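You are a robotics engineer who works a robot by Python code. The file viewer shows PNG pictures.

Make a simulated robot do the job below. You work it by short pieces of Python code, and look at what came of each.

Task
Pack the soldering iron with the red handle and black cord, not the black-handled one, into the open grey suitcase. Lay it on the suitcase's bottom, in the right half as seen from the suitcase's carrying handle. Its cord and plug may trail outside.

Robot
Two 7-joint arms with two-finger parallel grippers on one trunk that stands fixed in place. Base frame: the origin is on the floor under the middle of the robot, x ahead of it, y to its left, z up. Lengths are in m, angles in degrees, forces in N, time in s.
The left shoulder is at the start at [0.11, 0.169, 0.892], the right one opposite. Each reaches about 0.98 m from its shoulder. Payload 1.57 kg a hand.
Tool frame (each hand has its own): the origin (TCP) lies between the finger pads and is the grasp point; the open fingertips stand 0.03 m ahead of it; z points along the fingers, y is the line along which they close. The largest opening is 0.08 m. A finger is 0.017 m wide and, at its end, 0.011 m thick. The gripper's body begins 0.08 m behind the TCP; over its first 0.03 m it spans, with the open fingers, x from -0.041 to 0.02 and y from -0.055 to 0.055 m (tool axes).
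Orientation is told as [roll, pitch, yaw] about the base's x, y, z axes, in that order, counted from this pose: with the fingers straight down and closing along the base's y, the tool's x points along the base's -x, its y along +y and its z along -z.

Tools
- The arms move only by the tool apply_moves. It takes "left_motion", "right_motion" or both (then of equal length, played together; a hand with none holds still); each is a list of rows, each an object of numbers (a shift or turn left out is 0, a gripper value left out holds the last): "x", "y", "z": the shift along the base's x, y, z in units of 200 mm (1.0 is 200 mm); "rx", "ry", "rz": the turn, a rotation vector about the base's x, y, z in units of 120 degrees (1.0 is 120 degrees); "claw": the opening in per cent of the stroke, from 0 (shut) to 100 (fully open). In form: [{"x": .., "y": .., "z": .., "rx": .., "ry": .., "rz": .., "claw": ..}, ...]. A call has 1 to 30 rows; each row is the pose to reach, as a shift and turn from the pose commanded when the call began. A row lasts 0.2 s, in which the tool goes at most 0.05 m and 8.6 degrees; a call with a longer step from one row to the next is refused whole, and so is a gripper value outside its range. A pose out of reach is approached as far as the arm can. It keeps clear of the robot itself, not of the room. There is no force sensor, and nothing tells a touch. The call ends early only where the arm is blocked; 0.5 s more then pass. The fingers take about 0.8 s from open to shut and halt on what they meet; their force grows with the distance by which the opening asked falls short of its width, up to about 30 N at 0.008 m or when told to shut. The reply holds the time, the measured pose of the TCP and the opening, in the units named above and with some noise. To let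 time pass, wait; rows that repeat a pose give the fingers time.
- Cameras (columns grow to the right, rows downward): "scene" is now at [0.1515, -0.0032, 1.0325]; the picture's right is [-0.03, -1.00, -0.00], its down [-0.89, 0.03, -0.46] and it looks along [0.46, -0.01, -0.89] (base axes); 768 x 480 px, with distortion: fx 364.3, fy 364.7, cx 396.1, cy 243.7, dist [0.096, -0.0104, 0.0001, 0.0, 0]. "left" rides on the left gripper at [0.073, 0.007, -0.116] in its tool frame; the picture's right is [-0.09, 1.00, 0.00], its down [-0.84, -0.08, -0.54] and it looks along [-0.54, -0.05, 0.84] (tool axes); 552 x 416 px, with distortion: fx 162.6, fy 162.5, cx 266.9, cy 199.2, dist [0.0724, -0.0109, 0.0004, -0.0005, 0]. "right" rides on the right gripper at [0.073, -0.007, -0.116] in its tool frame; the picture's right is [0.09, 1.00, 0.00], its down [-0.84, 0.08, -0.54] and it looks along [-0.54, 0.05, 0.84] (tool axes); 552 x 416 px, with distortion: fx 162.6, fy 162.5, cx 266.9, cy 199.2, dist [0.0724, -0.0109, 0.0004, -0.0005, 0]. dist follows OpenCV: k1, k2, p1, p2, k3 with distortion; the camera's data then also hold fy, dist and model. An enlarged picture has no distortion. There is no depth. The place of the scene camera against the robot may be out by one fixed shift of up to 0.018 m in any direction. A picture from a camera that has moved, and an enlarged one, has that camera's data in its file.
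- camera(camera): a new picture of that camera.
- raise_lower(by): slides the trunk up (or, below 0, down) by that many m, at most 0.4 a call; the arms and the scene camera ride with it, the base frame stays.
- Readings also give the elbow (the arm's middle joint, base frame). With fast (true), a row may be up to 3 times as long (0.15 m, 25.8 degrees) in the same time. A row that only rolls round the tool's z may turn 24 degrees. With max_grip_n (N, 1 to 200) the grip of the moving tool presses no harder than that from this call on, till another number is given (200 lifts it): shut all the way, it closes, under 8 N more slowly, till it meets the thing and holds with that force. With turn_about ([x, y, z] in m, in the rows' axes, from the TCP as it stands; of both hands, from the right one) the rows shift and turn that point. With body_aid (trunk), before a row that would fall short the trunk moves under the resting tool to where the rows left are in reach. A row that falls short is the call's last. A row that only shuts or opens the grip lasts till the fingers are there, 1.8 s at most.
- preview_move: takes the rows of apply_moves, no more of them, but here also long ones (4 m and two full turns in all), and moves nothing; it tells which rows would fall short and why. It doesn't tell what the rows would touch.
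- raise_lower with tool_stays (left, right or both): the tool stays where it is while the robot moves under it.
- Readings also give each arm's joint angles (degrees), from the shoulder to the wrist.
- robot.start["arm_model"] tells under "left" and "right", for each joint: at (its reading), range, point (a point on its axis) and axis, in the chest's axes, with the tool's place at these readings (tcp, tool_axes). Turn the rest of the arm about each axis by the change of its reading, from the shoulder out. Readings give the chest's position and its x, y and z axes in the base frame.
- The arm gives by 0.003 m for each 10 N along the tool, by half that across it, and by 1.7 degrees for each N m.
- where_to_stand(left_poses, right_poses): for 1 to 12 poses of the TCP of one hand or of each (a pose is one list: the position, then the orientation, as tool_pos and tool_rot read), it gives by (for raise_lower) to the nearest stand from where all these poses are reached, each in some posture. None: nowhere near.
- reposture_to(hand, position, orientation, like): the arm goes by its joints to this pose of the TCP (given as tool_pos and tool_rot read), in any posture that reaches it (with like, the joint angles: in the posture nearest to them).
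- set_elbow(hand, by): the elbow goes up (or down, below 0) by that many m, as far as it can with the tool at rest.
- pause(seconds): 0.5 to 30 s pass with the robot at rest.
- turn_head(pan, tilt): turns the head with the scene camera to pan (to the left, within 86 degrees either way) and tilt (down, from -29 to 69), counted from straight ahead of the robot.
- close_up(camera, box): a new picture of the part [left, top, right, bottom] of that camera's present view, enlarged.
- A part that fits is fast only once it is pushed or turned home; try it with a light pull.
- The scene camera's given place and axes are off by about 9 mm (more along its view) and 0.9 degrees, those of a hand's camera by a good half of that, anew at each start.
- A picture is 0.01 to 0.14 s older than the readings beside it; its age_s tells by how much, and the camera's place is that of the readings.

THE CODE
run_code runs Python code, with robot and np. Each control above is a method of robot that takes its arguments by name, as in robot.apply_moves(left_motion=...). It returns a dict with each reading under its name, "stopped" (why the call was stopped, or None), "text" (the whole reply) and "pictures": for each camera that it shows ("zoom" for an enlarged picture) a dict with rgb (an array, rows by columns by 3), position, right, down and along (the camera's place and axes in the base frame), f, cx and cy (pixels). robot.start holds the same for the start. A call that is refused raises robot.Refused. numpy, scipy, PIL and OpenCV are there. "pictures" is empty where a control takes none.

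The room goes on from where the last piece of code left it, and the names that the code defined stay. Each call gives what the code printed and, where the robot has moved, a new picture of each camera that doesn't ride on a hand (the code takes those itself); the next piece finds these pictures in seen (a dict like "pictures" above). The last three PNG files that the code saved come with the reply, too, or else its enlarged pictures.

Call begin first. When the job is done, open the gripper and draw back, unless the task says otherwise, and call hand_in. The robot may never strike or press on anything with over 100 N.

Request:
begin()

```text
The code runs in /workdir/runs/start0.
t: 0.0
left_tool_pos: [0.5674, 0.1915, 0.2704]
left_tool_rot: [0.0, -0.1, 0.0]
left_opening: 0.0801
left_joint angles: [0.7, 9.5, 2.1, 21.7, 4.1, -38.4, -1.0]
left_elbow: [0.3753, 0.1862, 0.4913]
right_tool_pos: [0.4723, -0.3062, 0.2898]
right_tool_rot: [0.1, -0.1, -0.1]
right_opening: 0.0798
right_joint angles: [9.2, 4.8, 20.6, 27.0, 45.9, -39.2, 4.0]
right_elbow: [0.2839, -0.3196, 0.508]
trunk travel left (down, up): [-0.206, 0.684]
chest position: [-0.0049, -0.0007, 0.8083]
chest axes: [[1.0, -0.0004, 0.0056], [0.0004, 1.0, 0.0014], [-0.0056, -0.0014, 1.0]]
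head pan, tilt: [-1.6, 62.8]
at 0 s; pictures: scene
```

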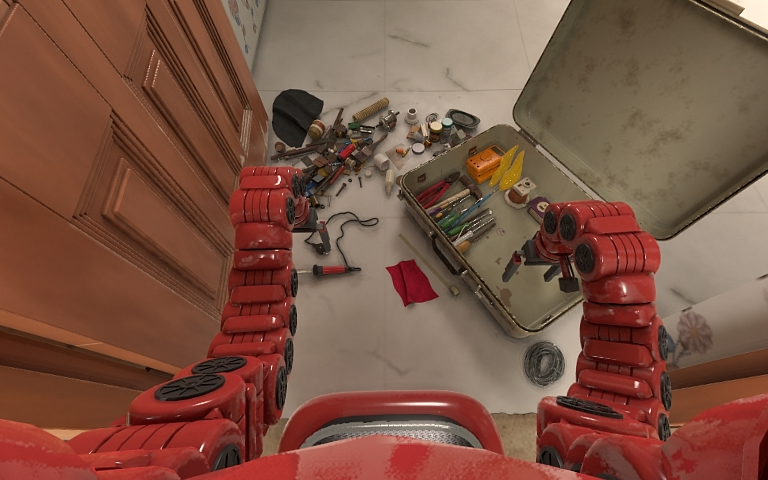

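```python
from PIL import Image
import json
def save(p,name,scale=1):
    im=Image.fromarray(p['rgb'])
    if scale!=1: im=im.resize((int(im.width*scale),int(im.height*scale)),Image.LANCZOS)
    im.save(name)
s=robot.start
print({k:(v if k not in('pictures',) else None) for k,v in s.items()})
z=robot.close_up(camera='scene',box=[260,180,420,310]); save(z['pictures']['zoom'],'z1.png')
print({k:v for k,v in z['pictures']['zoom'].items() if k!='rgb'})
z2=robot.close_up(camera='scene',box=[380,110,660,350]); save(z2['pictures']['zoom'],'z2.png')
l=robot.camera(camera='left'); save(l['pictures']['left'],'l.png',2)
print({k:v for k,v in l['pictures']['left'].items() if k!='rgb'})
```

```text
{'stopped': None, 'text': 't: 0.0\nleft_tool_pos: [0.5674, 0.1915, 0.2704]\nleft_tool_rot: [0.0, -0.1, 0.0]\nleft_opening: 0.0801\nleft_joint angles: [0.7, 9.5, 2.1, 21.7, 4.1, -38.4, -1.0]\nleft_elbow: [0.3753, 0.1862, 0.4913]\nright_tool_pos: [0.4723, -0.3062, 0.2898]\nright_tool_rot: [0.1, -0.1, -0.1]\nright_opening: 0.0798\nright_joint angles: [9.2, 4.8, 20.6, 27.0, 45.9, -39.2, 4.0]\nright_elbow: [0.2839, -0.3196, 0.508]\ntrunk travel left (down, up): [-0.206, 0.684]\nchest position: [-0.0049, -0.0007, 0.8083]\nchest axes: [[1.0, -0.0004, 0.0056], [0.0004, 1.0, 0.0014], [-0.0056, -0.0014, 1.0]]\nhead pan, tilt: [-1.6, 62.8]', 't': 0.0, 'left_tool_pos': [0.5674, 0.1915, 0.2704], 'left_tool_rot': [0.0, -0.1, 0.0], 'left_opening': 0.0801, 'left_joint angles': [0.7, 9.5, 2.1, 21.7, 4.1, -38.4, -1.0], 'left_elbow': [0.3753, 0.1862, 0.4913], 'right_tool_pos': [0.4723, -0.3062, 0.2898], 'right_tool_rot': [0.1, -0.1, -0.1], 'right_opening': 0.0798, 'right_joint angles': [9.2, 4.8, 20.6, 27.0, 45.9, -39.2, 4.0], 'right_elbow': [0.2839, -0.3196, 0.508], 'trunk travel left (down, up)': [-0.206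, 0.684], 'chest position': [-0.0049, -0.0007, 0.8083], 'chest axes': [[1.0, -0.0004, 0.0056], [0.0004, 1.0, 0.0014], [-0.0056, -0.0014, 1.0]], 'head pan, tilt': [-1.6, 62.8], 'pictures': None, 'arm_model': {'left': {'at': [0.74, 9.45, 2.1, 21.68, 4.09, -38.44, -1.02], 'range': [[-141.0, 141.0], [-24.0, 37.0], [-36.0, 36.0], [-17.0, 37.0], [-164.0, 164.0], [-39.0, 39.0], [-172.0, 172.0]], 'point': [[0.115, 0.1706, 0.0833], [0.142, 0.1707, -0.1131], [0.1961, 0.1734, -0.2148], [0.3787, 0.1886, -0.3177], [0.431, 0.1895, -0.2936], [0.5718, 0.1919, -0.3298], [0.5713, 0.1918, -0.3898]], 'axis': [[0.0056, 0.0014, 1.0], [0.0388, -2.9997, 0.004], [1.7651, 0.0241, 0.9402], [0.189, -3.9875, -0.2528], [-0.9079, -0.0165, -0.4189], [0.0523, -2.9995, 0.0048], [0.0094, 0.0018, 1.0]], 'slides': [False, False, False, False, False, False, False], 'tcp': [0.5698, 0.1915, -0.5447], 'tool_axes': [[-1.0, 0.0004, 0.0094], [0.0004, 1.0, -0.0018], [-0.0094, -0.0018, -1.0]]}, 'right': {'at': [9.25, 4.81, 20.59, 26.97, 45.92, -39.23, 4.0], 'range': [[-141.0, 141.0], [-24.0, 37.0], [-36.0, 36.0], [-17.0, 37.0], [-164.0, 164.0], [-39.0, 39.0], [-172.0, 172.0]], 'point': [[0.115, -0.1681, 0.0838], [0.1281, -0.1707, -0.1155], [0.1517, -0.1953, -0.2235], [0.2871, -0.3188, -0.3026], [0.3382, -0.3153, -0.2763], [0.4787, -0.3057, -0.3085], [0.4781, -0.3058, -0.3685]], 'axis': [[-0.0056, -0.0014, -1.0], [-0.4821, -2.961, 0.0068], [-1.9146, 0.3106, -0.4879], [-1.1169, -2.8628, 2.5606], [0.8878, 0.0615, 0.456], [0.2055, -2.9929, 0.0035], [-0.0098, -0.0019, -0.9999]], 'slides': [False, False, False, False, False, False, False], 'tcp': [0.4766, -0.3061, -0.5235], 'tool_axes': [[-1.0, 0.0012, 0.0098], [0.0012, 1.0, -0.0019], [-0.0098, -0.0019, -0.9999]]}}}
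{'position': array([ 0.1515, -0.0032,  1.0325]), 'right': array([-0.0283, -0.9996, -0.0016]), 'down': array([-0.8868,  0.0258, -0.4614]), 'along': array([ 0.4612, -0.0117, -0.8872]), 'f': 1351.7, 'cx': 588.9, 'cy': 235.1, 'age_s': 0.024}
{'position': array([0.4935, 0.1982, 0.3874]), 'right': array([0.0927, 0.9957, 0.0026]), 'down': array([ 0.8359, -0.0792,  0.5432]), 'along': array([ 0.541 , -0.0482, -0.8396]), 'f': 162.6, 'cx': 266.9, 'cy': 199.2, 'fy': 162.5, 'dist': array([ 0.0724, -0.0109,  0.0004, -0.0005,  0.    ]), 'model': 'radial', 'age_s': 0.035}
at 0 s; pictures: z1.png, z2.png, l.png
```

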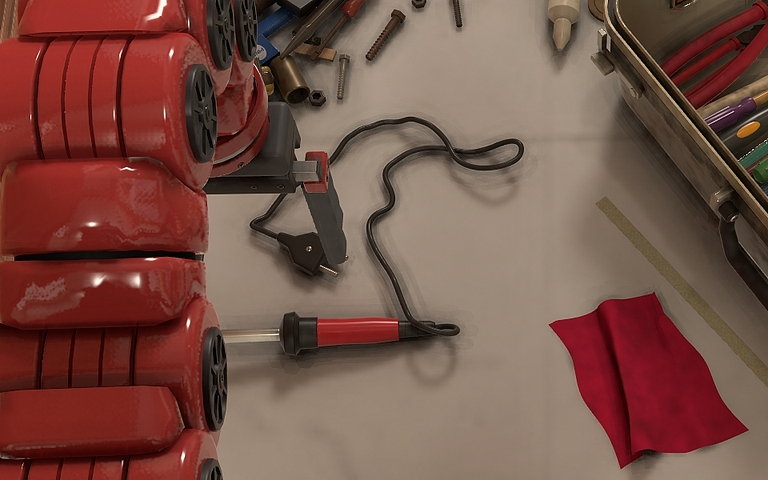

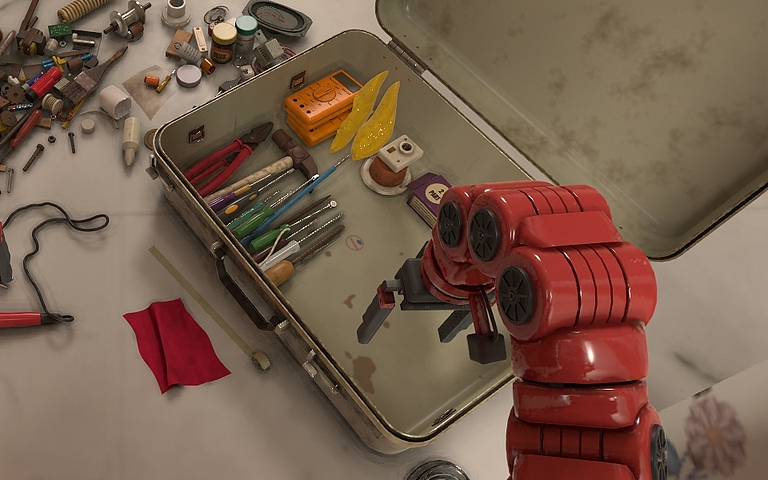

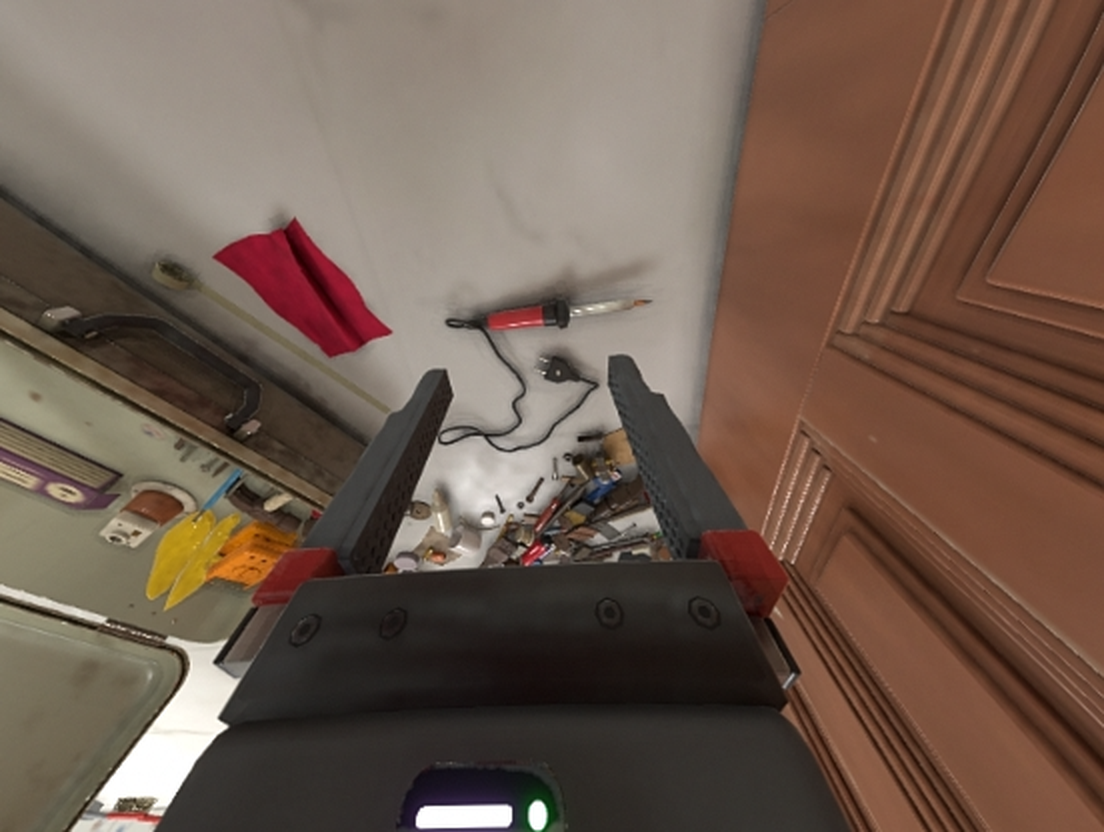

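```python
import cv2
def ray(p,u,v):
    f=p['f']; fy=p.get('fy',f)
    if p.get('dist') is not None:
        K=np.array([[f,0,p['cx']],[0,fy,p['cy']],[0,0,1.]])
        xy=cv2.undistortPointsIter(np.array([[[u,v]]],float),K,np.array(p['dist'],float),None,None,(3,100,1e-9))[0,0]
    else: xy=[(u-p['cx'])/f,(v-p['cy'])/fy]
    d=xy[0]*np.array(p['right'])+xy[1]*np.array(p['down'])+np.array(p['along'])
    return np.array(p['position']),d/np.linalg.norm(d)
def onz(p,u,v,z=0):
    o,d=ray(p,u,v); return o+d*(z-o[2])/d[2]
def proj(p,X):
    X=np.atleast_2d(np.array(X,float))-p['position']
    c=np.stack([X@p['right'],X@p['down'],X@p['along']],1)
    f=p['f']; fy=p.get('fy',f)
    K=np.array([[f,0,p['cx']],[0,fy,p['cy']],[0,0,1.]])
    d=np.array(p['dist'],float) if p.get('dist') is not None else np.zeros(5)
    return cv2.projectPoints(c,np.zeros(3),np.zeros(3),K,d)[0][:,0]
def tri(*obs):
    A=np.zeros((3,3));b=np.zeros(3);rs=[]
    for p,u,v in obs:
        o,d=ray(p,u,v);M=np.eye(3)-np.outer(d,d);A+=M;b+=M@o;rs.append((o,M))
    X=np.linalg.solve(A,b)
    return X,[float(np.linalg.norm(M@(X-o))) for o,M in rs]
np.set_printoptions(precision=4,suppress=True)
Z1=z['pictures']['zoom'];Z2=z2['pictures']['zoom'];L0=l['pictures']['left']
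S0=robot.start['pictures']['scene']
r=robot.camera(camera='right'); R0=r['pictures']['right']; save(R0,'r.png',2)
z3=robot.close_up(camera='scene',box=[260,70,490,220]); save(z3['pictures']['zoom'],'z3.png')
z4=robot.close_up(camera='left',box=[190,110,360,240]); Z4=z4['pictures']['zoom']; save(Z4,'z4.png')
print(tri((Z1,317,332),(L0,543/2,315/2)))
print(tri((Z1,398,330),(L0,488/2,322/2)))
print(tri((Z1,309,249),(L0,560/2,372/2)))
```

```text
(array([0.6062, 0.203 , 0.0209]), [0.011377180341524068, 0.01137718034152407])
(array([0.6066, 0.1384, 0.0229]), [0.012007257071049379, 0.012007257071049163])
(array([0.6566, 0.2105, 0.0687]), [0.009100673345874137, 0.009100673345874201])
at 0 s; pictures: r.png, z3.png, z4.png
```

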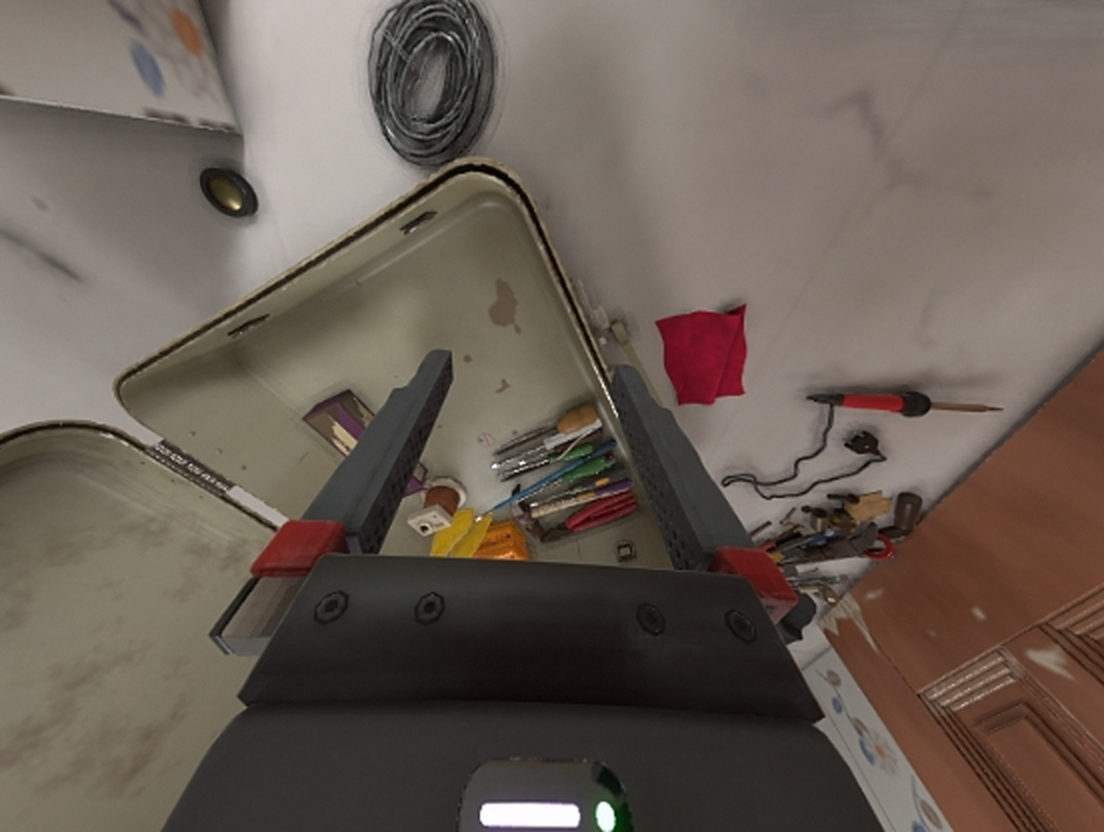

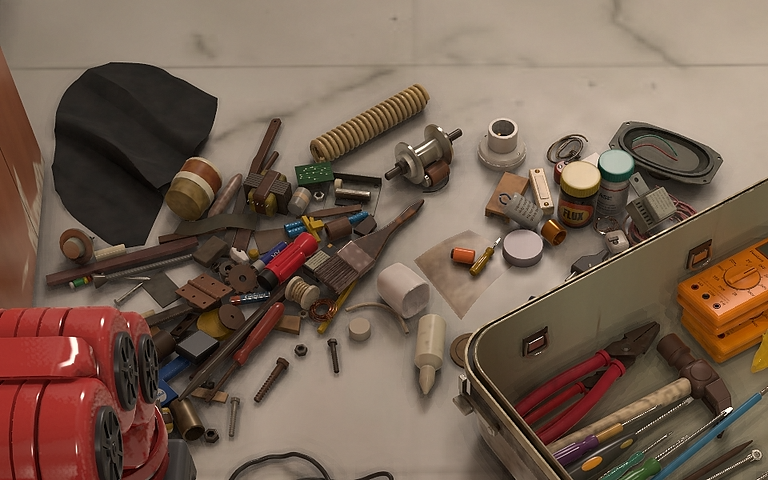

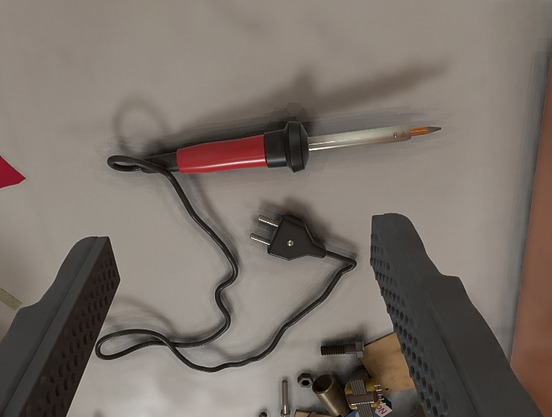

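```python
print('junction',tri((R0,903/2,403/2),(L0,543/2,315/2)))
print('red end',tri((R0,843/2,400/2),(L0,488/2,322/2)))
print('tip',tri((R0,1002/2,409/2),(L0,652/2,301/2)))
print('plug',tri((R0,862/2,442/2),(L0,560/2,372/2)))
print('cloth c',tri((R0,745/2,304/2),(L0,295/2,218/2)), onz(S0,405,307))
print('cloth c',tri((R0,656/2,321/2),(L0,214/2,257/2)), onz(S0,439,296))
for n,(u,v) in dict(junc=(317,332),end=(398,330),plug=(309,249)).items(): print(n,onz(Z1,u,v,0.012))
for n,(u,v) in dict(junc=(265,150),end=(178,160),tip=(441,129),plug=(290,243)).items(): print(n,onz(Z4,u,v,0.012))
print('rim near corner',tri((R0,490/2,163/2),(Z2,410,443)))
for zz in (0.1,0.12,0.14):
    print(zz,[onz(Z2,u,v,zz) for u,v in [(410,443),(155,135),(360,30)]], onz(R0,116/2,385/2,zz),onz(R0,490/2,163/2,zz))
print('stain',tri((R0,503/2,305/2),(Z2,365,372)))
print('sticker',tri((R0,486/2,439/2),(Z2,354,242)))
```

```text
junction (array([0.613 , 0.1987, 0.0234]), [0.0031232145747891907, 0.0031232145747890736])
red end (array([0.6195, 0.1334, 0.0141]), [0.0022533839210610177, 0.0022533839210609244])
tip (array([0.609 , 0.3185, 0.026 ]), [0.002735707178094311, 0.0027357071780941948])
plug (array([0.6968, 0.2153, 0.0051]), [0.004139577600668889, 0.004139577600668893])
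cloth c (array([ 0.5038, -0.0435, -0.0015]), [0.0013365194489999028, 0.0013365194490000008]) [ 0.4793 -0.0369  0.    ]
cloth c (array([ 0.5332, -0.1434, -0.0017]), [0.0015752392171294928, 0.0015752392171294184]) [ 0.5101 -0.1389  0.    ]
junc [0.5989 0.2089 0.012 ]
end [0.5988 0.1425 0.012 ]
plug [0.6756 0.2206 0.012 ]
junc [0.6204 0.1978 0.012 ]
end [0.6219 0.1338 0.012 ]
tip [0.6168 0.3235 0.012 ]
plug [0.6984 0.2119 0.012 ]
rim near corner (array([ 0.3875, -0.3539,  0.0631]), [0.005779763244944224, 0.0057797632449441])
0.1 [array([ 0.3748, -0.3447,  0.1   ]), array([ 0.8692, -0.0386,  0.1   ]), array([ 1.0819, -0.3969,  0.1   ])] [ 0.6198 -0.715   0.1   ] [ 0.3925 -0.3457  0.1   ]
0.12 [array([ 0.3701, -0.3374,  0.12  ]), array([ 0.8538, -0.0378,  0.12  ]), array([ 1.0619, -0.3884,  0.12  ])] [ 0.6054 -0.6887  0.12  ] [ 0.3931 -0.3435  0.12  ]
0.14 [array([ 0.3653, -0.3301,  0.14  ]), array([ 0.8384, -0.0371,  0.14  ]), array([ 1.042, -0.38 ,  0.14 ])] [ 0.5911 -0.6623  0.14  ] [ 0.3936 -0.3413  0.14  ]
stain (array([ 0.522 , -0.3412, -0.0177]), [0.010686734911830665, 0.010686734911830918])
sticker (array([ 0.7093, -0.3484,  0.0359]), [0.007242100299539725, 0.007242100299539655])
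at 0 s; pictures: none, as the robot has not moved
```

```python
for hand in('left','right'):
  for nm,poses in [('grasp90',[[0.62,0.18,0.03,0,0,90]]),('grasp-90',[[0.62,0.18,0.03,0,0,-90]]),
      ('place0',[[0.56,-0.40,0.04,0,0,0]]),('place-60',[[0.56,-0.40,0.04,0,0,-60]]),('place120',[[0.56,-0.40,0.04,0,0,120]]),
      ('both',[[0.62,0.18,0.03,0,0,90],[0.56,-0.40,0.04,0,0,-60]]),('high',[[0.55,0.0,0.65,0,0,0]]),('high2',[[0.55,-0.35,0.65,0,0,0]])]:
    try:
        w=robot.where_to_stand(**{hand+'_poses':poses}); print(hand,nm,w['text'])
    except Exception as e: print(hand,nm,e)
```

```text
left grasp90 by: -0.2
left grasp-90 by: -0.2
left place0 by: None
left place-60 by: None
left place120 by: None
left both by: None
left high by: 0.3
left high2 by: None
right grasp90 by: None
right grasp-90 by: None
right place0 by: -0.2
right place-60 by: -0.2
right place120 by: -0.2
right both by: None
right high by: 0.3
right high2 by: 0.3
at 0 s; pictures: scene
```

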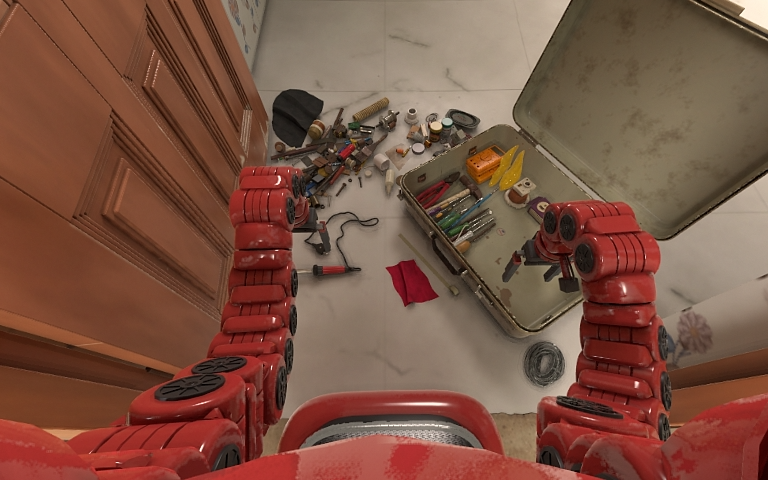

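```python
from scipy.spatial.transform import Rotation as Rot
Rz0=np.diag([-1.,1,-1])
def Rm(rpy): return Rot.from_euler('xyz',rpy,degrees=True).as_matrix()@Rz0
def rpy(R): return Rot.from_matrix(R@Rz0.T).as_euler('xyz',degrees=True)
def rot(ax,deg): return Rot.from_rotvec(np.array(ax,float)/np.linalg.norm(ax)*np.radians(deg)).as_matrix()
def wts(hand,poses):
    return robot.where_to_stand(**{hand+'_poses':[list(map(float,list(p)+list(rpy(R)))) for p,R in poses]})['text']
for yaw in (90,-90):
  for lean in (10,20,30,40):
    R=rot([1,0,0],lean)@Rm([0,0,yaw])
    print('right',yaw,lean,R[:,2],wts('right',[([0.62,0.17,0.025],R)]))
for p in ([0.45,0.0,0.025],[0.45,0.08,0.025],[0.5,0.1,0.025],[0.4,0.1,0.025],[0.55,0.1,0.025]):
    print(p,'right',wts('right',[(p,Rm([0,0,0]))]),'left',wts('left',[(p,Rm([0,0,0]))]))
path=[(165,160),(135,163),(110,163),(118,158),(160,168),(195,215),(232,258),(236,275),(218,293),(226,322),(212,338),(175,342),(135,330),(102,342),(100,357),(150,342),(190,366),(215,369),(265,352),(285,325),(320,300),(340,272),(355,264),(325,253),(255,228)]
P=np.array([onz(Z4,u,v,0.005) for u,v in path]); print(np.linalg.norm(np.diff(P,axis=0),axis=1).sum()); print(P)
```

```text
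right 90 10 [ 0.      0.1736 -0.9848] by: None
right 90 20 [ 0.      0.342  -0.9397] by: None
right 90 30 [ 0.     0.5   -0.866] by: None
right 90 40 [ 0.      0.6428 -0.766 ] by: None
right -90 10 [ 0.      0.1736 -0.9848] by: None
right -90 20 [ 0.      0.342  -0.9397] by: None
right -90 30 [ 0.     0.5   -0.866] by: None
right -90 40 [ 0.      0.6428 -0.766 ] by: None
[0.45, 0.0, 0.025] right by: -0.1 left by: -0.1
[0.45, 0.08, 0.025] right by: -0.1 left by: -0.1
[0.5, 0.1, 0.025] right by: -0.2 left by: -0.1
[0.4, 0.1, 0.025] right by: -0.1 left by: -0.1
[0.55, 0.1, 0.025] right by: -0.2 left by: -0.2
0.7853389772751597
[[0.6233 0.1229 0.005 ]
 [0.6235 0.1002 0.005 ]
 [0.6218 0.0816 0.005 ]
 [0.6186 0.0884 0.005 ]
 [0.6291 0.1181 0.005 ]
 [0.67   0.1385 0.005 ]
 [0.7119 0.1633 0.005 ]
 [0.7287 0.1648 0.005 ]
 [0.7456 0.1473 0.005 ]
 [0.7775 0.1505 0.005 ]
 [0.7945 0.1355 0.005 ]
 [0.7959 0.1008 0.005 ]
 [0.7786 0.067  0.005 ]
 [0.7895 0.0337 0.005 ]
 [0.8071 0.0274 0.005 ]
 [0.7937 0.0778 0.005 ]
 [0.8263 0.1101 0.005 ]
 [0.8323 0.1334 0.005 ]
 [0.8158 0.1827 0.005 ]
 [0.7859 0.2032 0.005 ]
 [0.7614 0.2354 0.005 ]
 [0.7341 0.2529 0.005 ]
 [0.7274 0.2654 0.005 ]
 [0.7144 0.2405 0.005 ]
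 [0.6859 0.1848 0.005 ]]
at 0 s; pictures: scene
```

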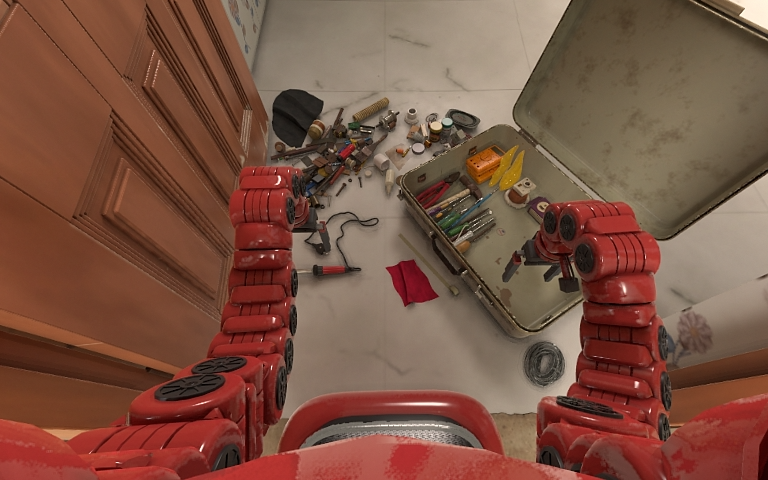

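```python
ST={}
def upd(r):
    for k,v in r.items():
        if k not in('pictures','text'): ST[k]=v
    return r
upd(robot.start)
def pose(h): return np.array(ST[h+'_tool_pos']),Rm(ST[h+'_tool_rot'])
def rows_to(h,p,R=None,step=0.03,astep=6,claw=None,ease=False):
    p0,R0_=pose(h)
    d=np.array(p,float)-p0
    rv=np.zeros(3) if R is None else Rot.from_matrix(R@R0_.T).as_rotvec()*180/np.pi
    n=max(1,int(np.ceil(max(np.linalg.norm(d)/step,np.linalg.norm(rv)/astep))))
    if ease: n=int(np.ceil(n*1.6))
    rows=[]
    for i in range(1,n+1):
        a=i/n
        if ease: a=0.5-0.5*np.cos(np.pi*a)
        r=dict(x=d[0]*a/0.2,y=d[1]*a/0.2,z=d[2]*a/0.2,rx=rv[0]*a/120,ry=rv[1]*a/120,rz=rv[2]*a/120)
        r={k:float(v) for k,v in r.items()}
        if claw is not None: r['claw']=claw
        rows.append(r)
    return rows
def show(h):
    print(h,ST[h+'_tool_pos'],ST[h+'_tool_rot'],'open',ST[h+'_opening'],'j',ST[h+'_joint angles'],'elb',ST[h+'_elbow'],'chest',ST['chest position'],'stopped',ST['stopped'],'t',ST['t'])
def go(h,p,R=None,**kw):
    ex={k:kw.pop(k) for k in list(kw) if k in('max_grip_n','body_aid')}
    rows=rows_to(h,p,R,**kw)
    assert len(rows)<=30,len(rows)
    r=upd(robot.apply_moves(**{h+'_motion':rows},**ex)); show(h); return r
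def prev(h,p,R=None,**kw):
    print(robot.preview_move(**{h+'_motion':rows_to(h,p,R,**kw)})['text'])
def cam(c): return robot.camera(camera=c)['pictures'][c]
def zoom(c,box): return robot.close_up(camera=c,box=box)['pictures']['zoom']
print('door',[onz(L0,u/2,v/2) for u,v in [(760,50),(722,300),(700,440)]])
r=upd(robot.raise_lower(by=-0.2,tool_stays='both')); print(r['text'])
```

```text
door [array([0.4288, 0.3875, 0.    ]), array([0.628 , 0.4064, 0.    ]), array([0.8419, 0.4204, 0.    ])]
t: 1.0
left_tool_pos: [0.5676, 0.1911, 0.2719]
left_tool_rot: [0.0, -0.2, 0.0]
left_opening: 0.0801
left_joint angles: [0.7, 9.5, 2.2, 22.1, 4.3, -39.0, -0.9]
left_elbow: [0.3779, 0.1847, 0.4842]
left hand out of reach, approached as far as the arm can: row 1
right_tool_pos: [0.4745, -0.3061, 0.2896]
right_tool_rot: [0.1, -0.2, -0.1]
right_opening: 0.0798
right_joint angles: [8.5, 5.0, 22.2, 27.0, 49.7, -39.2, 5.7]
right_elbow: [0.284, -0.3268, 0.5064]
trunk travel left (down, up): [-0.198, 0.692]
chest position: [-0.0047, -0.0011, 0.7995]
chest axes: [[1.0, 0.0, 0.0056], [0.0, 1.0, 0.0013], [-0.0056, -0.0013, 1.0]]
head pan, tilt: [-1.6, 62.8]
at 1 s; pictures: scene
```

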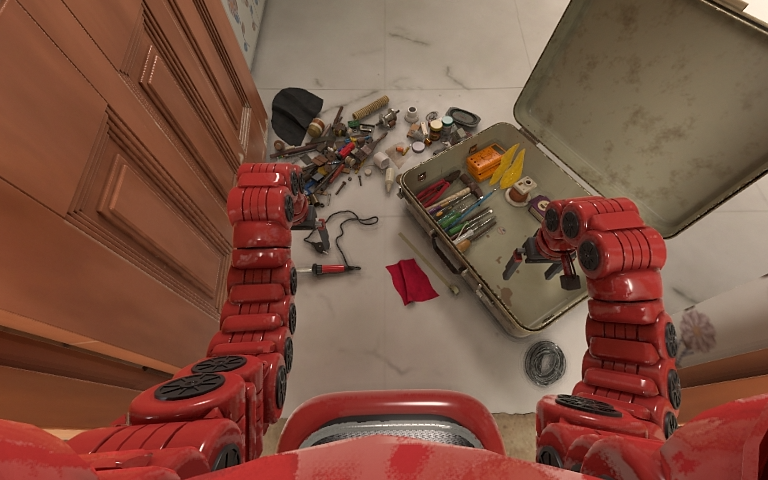

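```python
AM=robot.start['arm_model']
def fk(h,q,pts=False):
    m=AM[h];R=np.eye(3);t=np.zeros(3);P=[]
    for i in range(7):
        a=np.array(m['axis'][i]);p=np.array(m['point'][i])
        P.append(R@p+t)
        Ri=Rot.from_rotvec(a*np.radians(q[i]-m['at'][i])).as_matrix()
        t=t+R@(p-Ri@p);R=R@Ri
    C=np.array(ST['chest axes']).T;c=np.array(ST['chest position'])
    tcp=c+C@(R@np.array(m['tcp'])+t);RR=C@R@np.array(m['tool_axes']).T
    if pts: return tcp,RR,np.array([c+C@p for p in P])
    return tcp,RR
for h in('left','right'): print(fk(h,ST[h+'_joint angles'],True))
prev('right',[0.56,-0.30,0.45],Rm([0,-45,0]))
prev('right',[0.52,-0.30,0.40],Rm([0,-40,0]))
prev('left',[0.60,0.18,0.17],Rm([0,0,90]))
R1=cam('right');save(R1,'r.png',2)
zz=zoom('right',[40,60,330,280]);save(zz,'z.png',2)
```

```text
(array([0.5695, 0.1912, 0.2651]), array([[-1.0001,  0.0009, -0.0013],
       [ 0.0009,  1.    ,  0.0003],
       [ 0.0013,  0.0003, -1.0001]]), array([[0.1098, 0.1694, 0.8837],
       [0.1379, 0.1697, 0.6874],
       [0.1929, 0.1725, 0.5862],
       [0.3763, 0.1884, 0.4848],
       [0.4277, 0.1891, 0.5109],
       [0.5697, 0.1912, 0.48  ],
       [0.5697, 0.1912, 0.42  ]]))
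(array([ 0.4756, -0.3041,  0.2854]), array([[-1.0001,  0.0003, -0.0046],
       [ 0.0003,  1.    ,  0.0019],
       [ 0.0046,  0.0019, -1.    ]]), array([[ 0.1098, -0.1693,  0.8837],
       [ 0.1241, -0.1715,  0.6845],
       [ 0.1497, -0.1958,  0.5769],
       [ 0.2855, -0.3235,  0.5055],
       [ 0.3363, -0.3185,  0.532 ],
       [ 0.4766, -0.3045,  0.5004],
       [ 0.4763, -0.3044,  0.4404]]))
every row is in reach
every row is in reach
every row is in reach
at 1 s; pictures: scene, r.png, z.png
```

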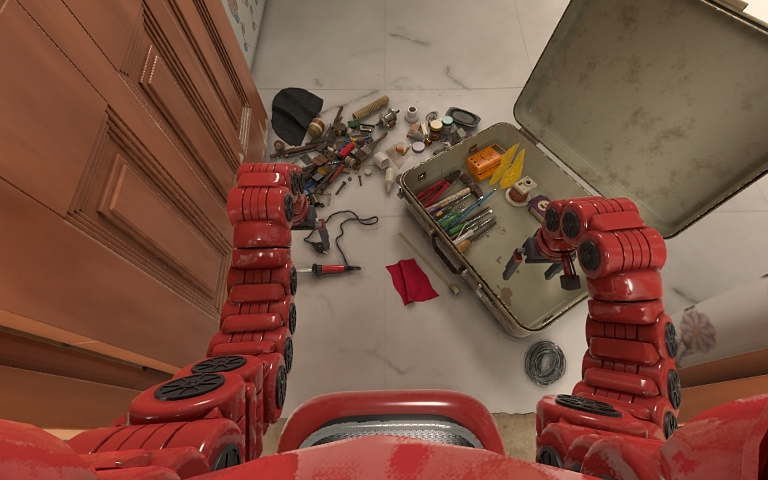

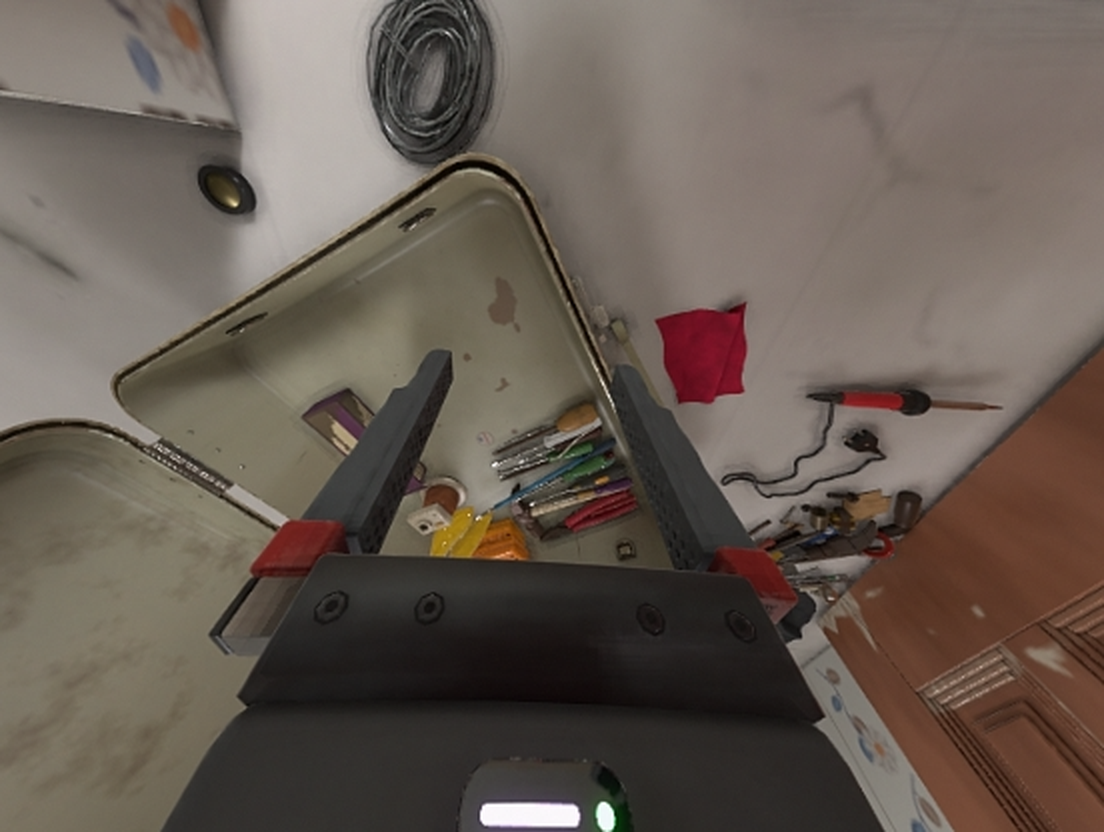

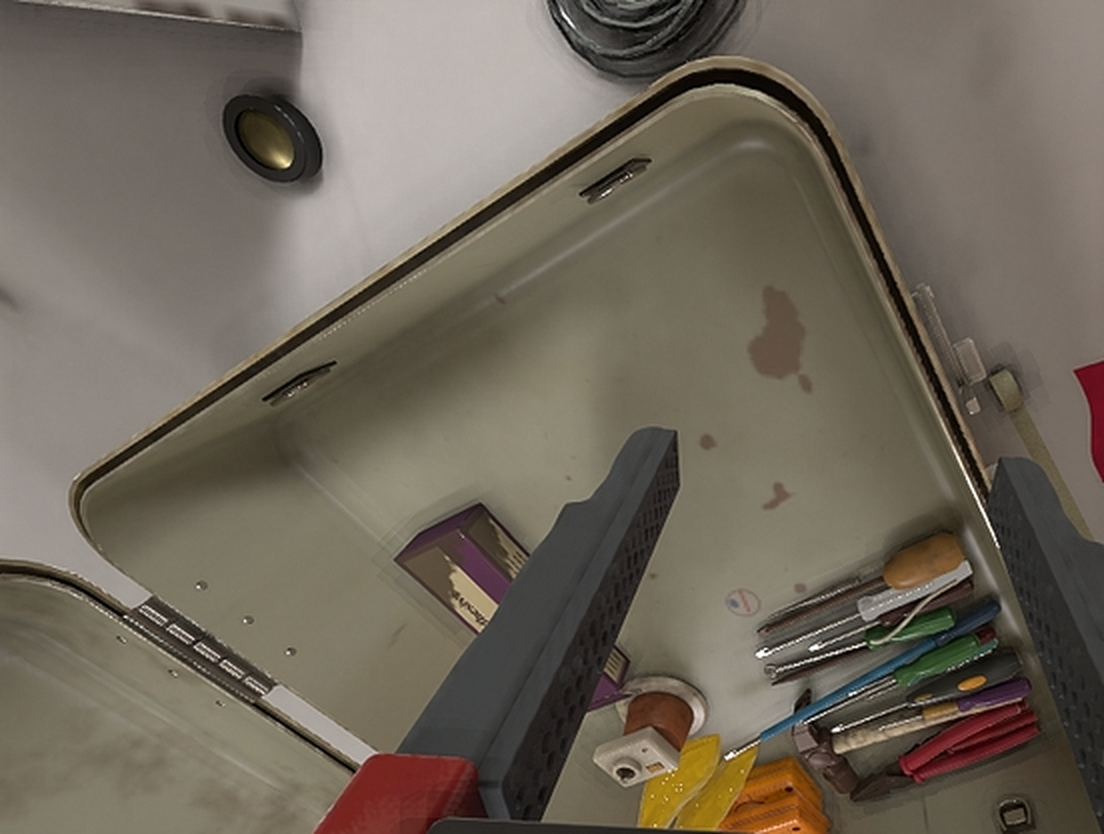

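```python
RZ1=zz
print('wall',[onz(R1,u/2,v/2) for u,v in [(241,130),(5,92)]])
prev('right',[0.55,-0.41,0.26],Rm([0,0,0]))
go('right',[0.55,-0.41,0.26],Rm([0,0,0]),ease=True)
R2=cam('right');save(R2,'r.png',2)
RZ2=zoom('right',[90,20,380,240]);save(RZ2,'z.png',2)
```

```text
wall [array([ 0.3934, -0.5832,  0.    ]), array([ 0.3912, -0.7674,  0.    ])]
every row is in reach
right [0.5486, -0.4102, 0.2594] [-0.1, 0.3, 0.0] open 0.0798 j [-9.9, 13.5, 25.7, 9.8, 36.2, -31.0, -27.3] elb [0.3819, -0.3221, 0.544] chest [-0.0043, -0.0001, 0.8009] stopped None t 3.7
at 4 s; pictures: scene, r.png, z.png
```

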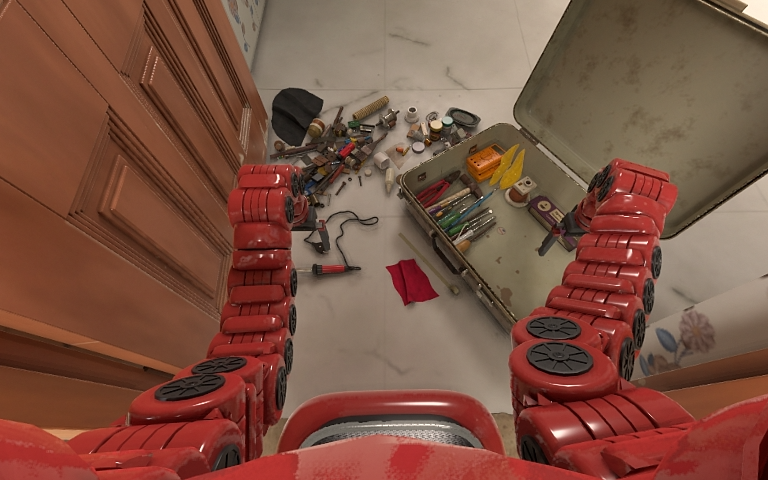

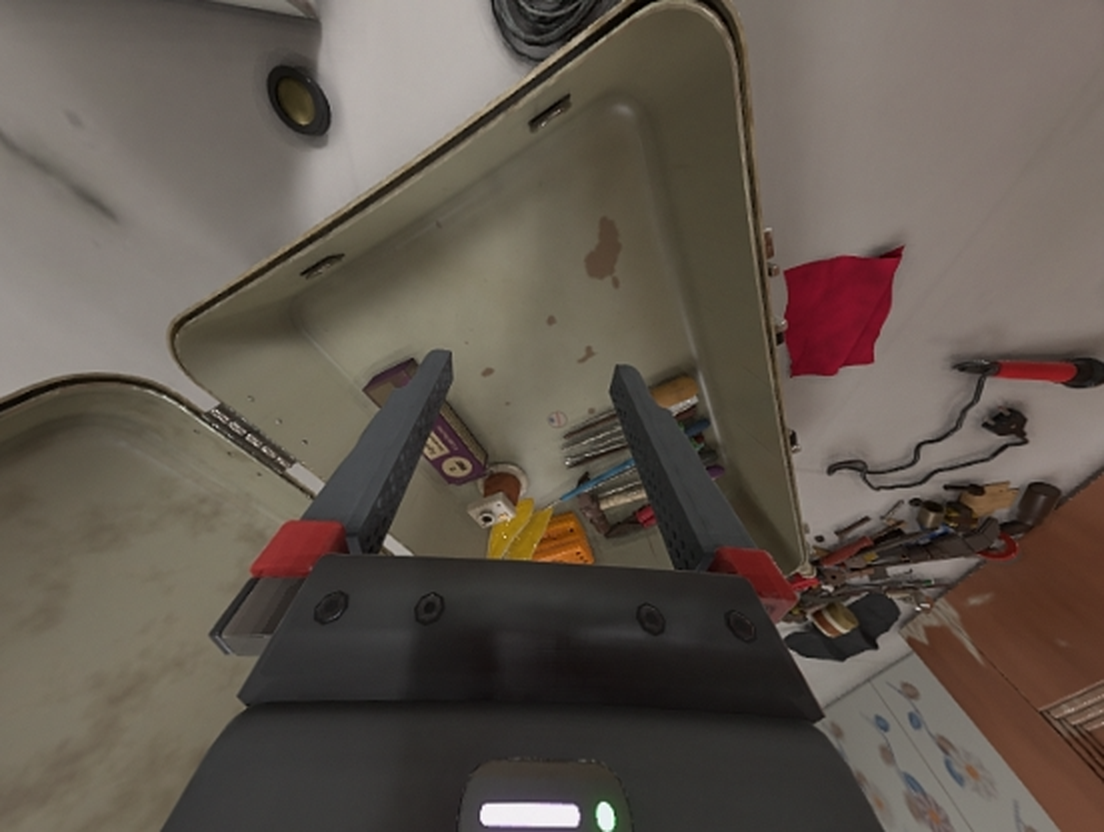

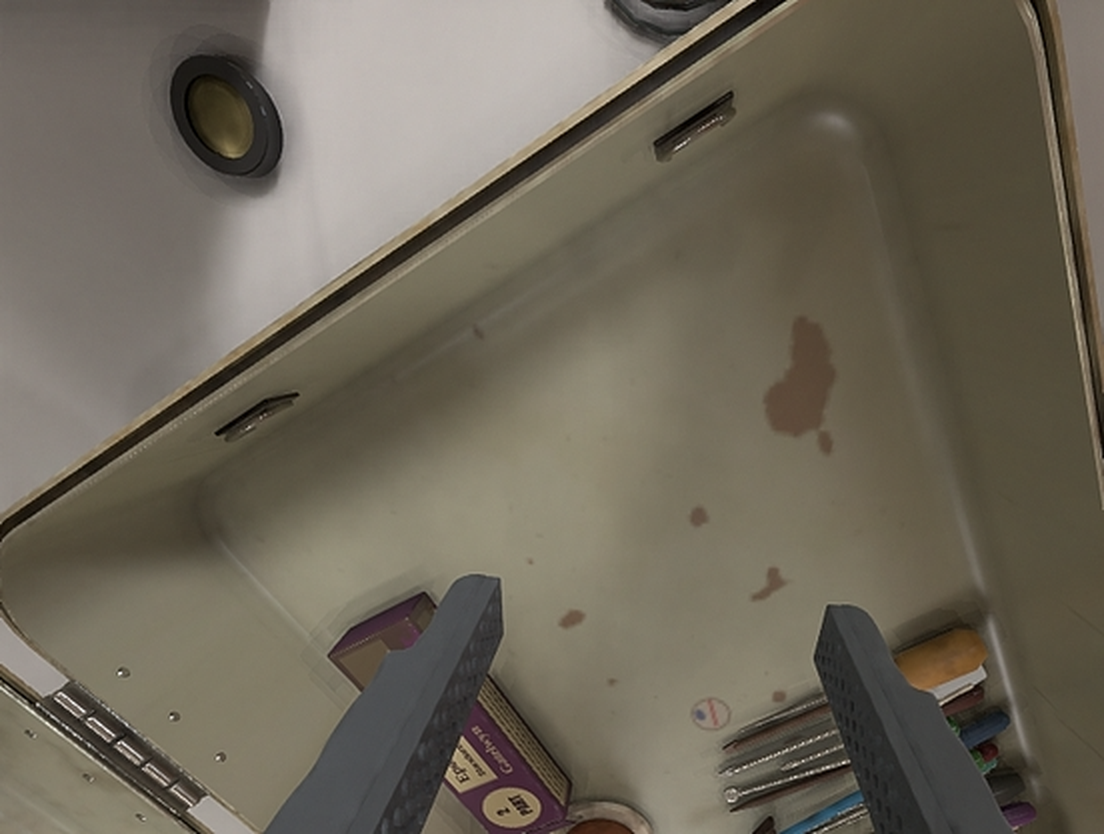

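```python
def t2(a,b,A=None,B=None):
    A=A or RZ1;B=B or RZ2
    return tri((A,a[0]/2,a[1]/2),(B,b[0]/2,b[1]/2))
for n,a,b in [('spot1',(707,441),(698,516)),('spot2',(805,383),(825,441)),('sticker',(742,601),(710,713)),('spot3',(800,588),(779,696)),('spot4',(569,478),(530,562)),('edge mark',(499,298),(478,332)),
  ('boxcorner',(480,502),(424,592)),('boxcorner2',(395,559),(329,655)),('rivet',(201,585),(123,672)),('rivet3',(290,651),(220,757)),('clip',(650,160),(733,95)),('hinge',(152,597),(70,682))]:
    print(n,t2(a,b))
print('cornerD',tri((R1,112/2,384/2),(R2,169/2,334/2)))
for zz in (0.13,0.14,0.15):
    print(zz,'front',[onz(R1,u/2,v/2,zz) for u,v in [(540,230),(590,330)]],[onz(R2,u/2,v/2,zz) for u,v in [(745,100),(765,300),(795,500)]])
prev('right',[0.58,-0.30,0.46],Rm([0,-45,0]))
go('right',[0.58,-0.30,0.46],Rm([0,-45,0]),ease=True)
R3=cam('right');save(R3,'r.png',2)
```

```text
spot1 (array([ 0.604 , -0.3853, -0.0006]), [0.00010446565893357297, 0.00010446565893346253])
spot2 (array([ 0.5545, -0.3201,  0.0019]), [0.00032741677570280534, 0.0003274167757028149])
sticker (array([ 0.7465, -0.3598, -0.0002]), [0.0004039182965774966, 0.0004039182965774461])
spot3 (array([ 0.7274, -0.3134,  0.0007]), [0.00013186308660691315, 0.00013186308660671428])
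spot4 (array([ 0.6436, -0.4859, -0.0027]), [0.00011004121356673648, 0.00011004121356660652])
edge mark (array([ 0.5172, -0.509 ,  0.0024]), [0.00010770163316982368, 0.00010770163316979687])
boxcorner (array([ 0.6698, -0.5538, -0.002 ]), [0.00042048222699211056, 0.00042048222699199423])
boxcorner2 (array([ 0.7003, -0.6035,  0.0335]), [0.00020161290019609046, 0.0002016129001960704])
rivet (array([ 0.6737, -0.6687,  0.104 ]), [0.0002271807005217918, 0.00022718070052175817])
rivet3 (array([ 0.7236, -0.6346,  0.1055]), [0.0005261213980754968, 0.0005261213980752867])
clip (array([ 0.4278, -0.3962,  0.0726]), [0.0017398590424082486, 0.001739859042408099])
hinge (array([ 0.6679, -0.6776,  0.1231]), [0.0001850055909841121, 0.00018500559098392596])
cornerD (array([ 0.6068, -0.6939,  0.1176]), [0.00035699879754995395, 0.00035699879755004345])
0.13 front [array([ 0.43  , -0.3047,  0.13  ]), array([ 0.5035, -0.2527,  0.13  ])] [array([ 0.4311, -0.306 ,  0.13  ]), array([ 0.5327, -0.2427,  0.13  ]), array([ 0.7345, -0.1155,  0.13  ])]
0.14 front [array([ 0.429, -0.305,  0.14 ]), array([ 0.4998, -0.2549,  0.14  ])] [array([ 0.433 , -0.3105,  0.14  ]), array([ 0.5304, -0.2498,  0.14  ]), array([ 0.7241, -0.1278,  0.14  ])]
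0.15 front [array([ 0.428 , -0.3053,  0.15  ]), array([ 0.4962, -0.2571,  0.15  ])] [array([ 0.4348, -0.315 ,  0.15  ]), array([ 0.5282, -0.2569,  0.15  ]), array([ 0.7136, -0.14  ,  0.15  ])]
every row is in reach
right [0.582, -0.3006, 0.4601] [-0.2, -45.0, 0.1] open 0.0798 j [23.9, 4.9, 28.2, 34.2, 60.6, -27.5, 19.3] elb [0.2383, -0.3597, 0.5557] chest [-0.0046, 0.0, 0.8008] stopped None t 6.7
at 7 s; pictures: scene, r.png
```

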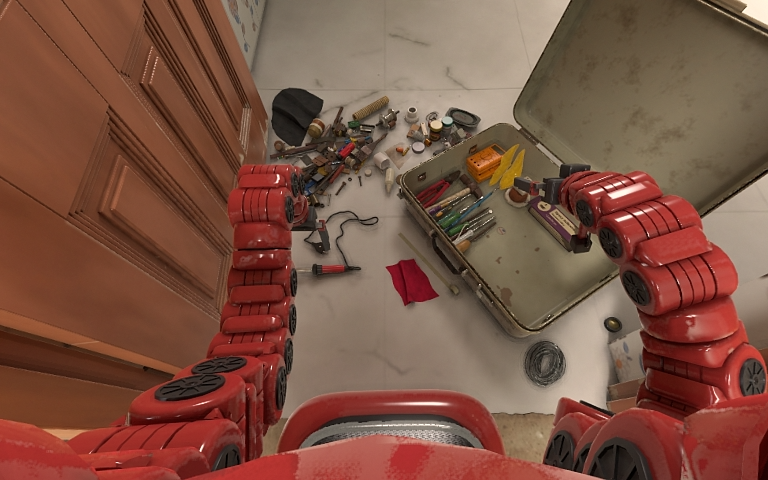

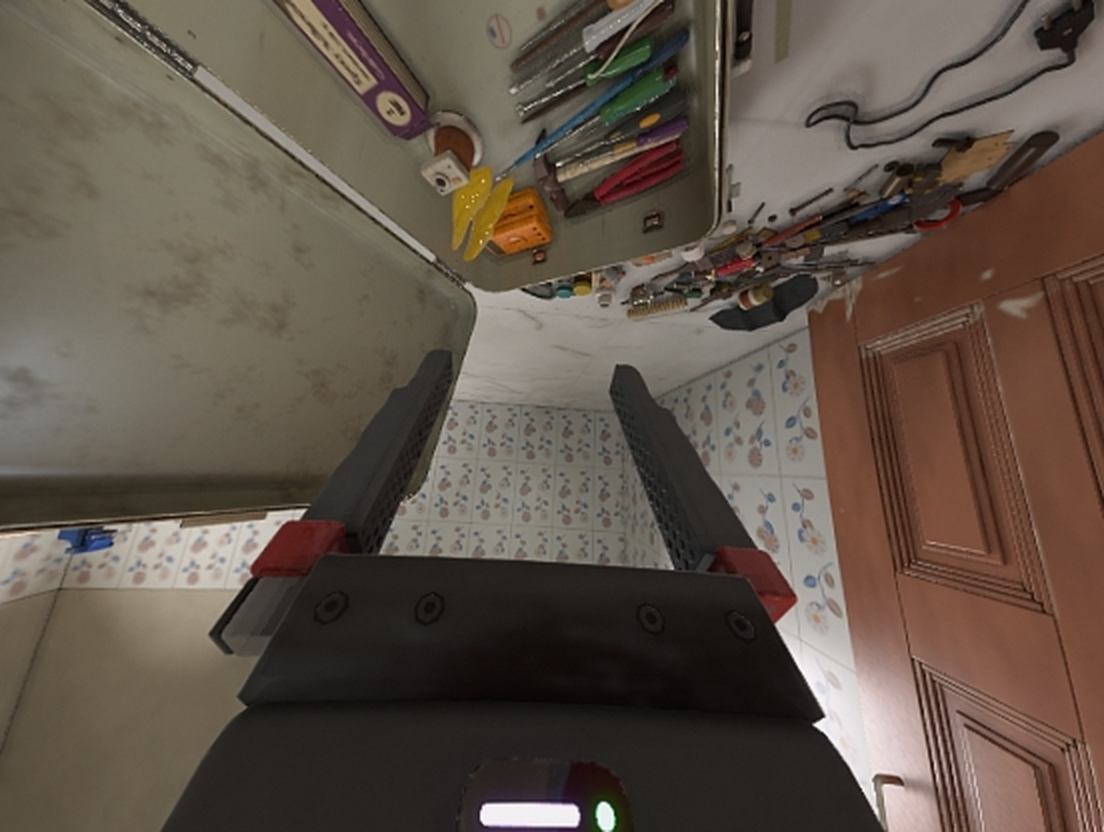

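```python
prev('left',[0.615,0.175,0.255],Rm([0,0,90]))
go('left',[0.615,0.175,0.255],Rm([0,0,90]),astep=8,claw=65)
L1=cam('left'); LZ1=zoom('left',[170,90,370,240]); save(LZ1,'z0.png',2)
r=upd(robot.raise_lower(by=-0.13)); show('left'); show('right')
L2=cam('left');save(L2,'l.png',2)
LZ2=zoom('left',[150,60,390,240]); save(LZ2,'z.png',2)
```

```text
every row is in reach
left [0.6142, 0.175, 0.2546] [-0.2, 0.1, 90.1] open 0.0519 j [11.2, 13.4, -8.1, 15.2, -12.4, -34.0, 87.0] elb [0.4223, 0.1634, 0.5137] chest [-0.0045, -0.0001, 0.8008] stopped None t 9.6
left [0.6124, 0.1741, 0.126] [-0.1, 0.1, 90.0] open 0.0519 j [12.0, 13.3, -8.8, 15.4, -13.5, -34.3, 86.5] elb [0.4199, 0.1645, 0.3815] chest [-0.0032, -0.0015, 0.6695] stopped None t 11.7
right [0.5815, -0.3008, 0.3304] [-0.2, -45.2, 0.1] open 0.0798 j [24.5, 5.0, 28.1, 34.4, 61.1, -27.6, 19.4] elb [0.2384, -0.3591, 0.4274] chest [-0.0032, -0.0015, 0.6695] stopped None t 11.7
at 12 s; pictures: scene, z0.png, l.png, z.png
```

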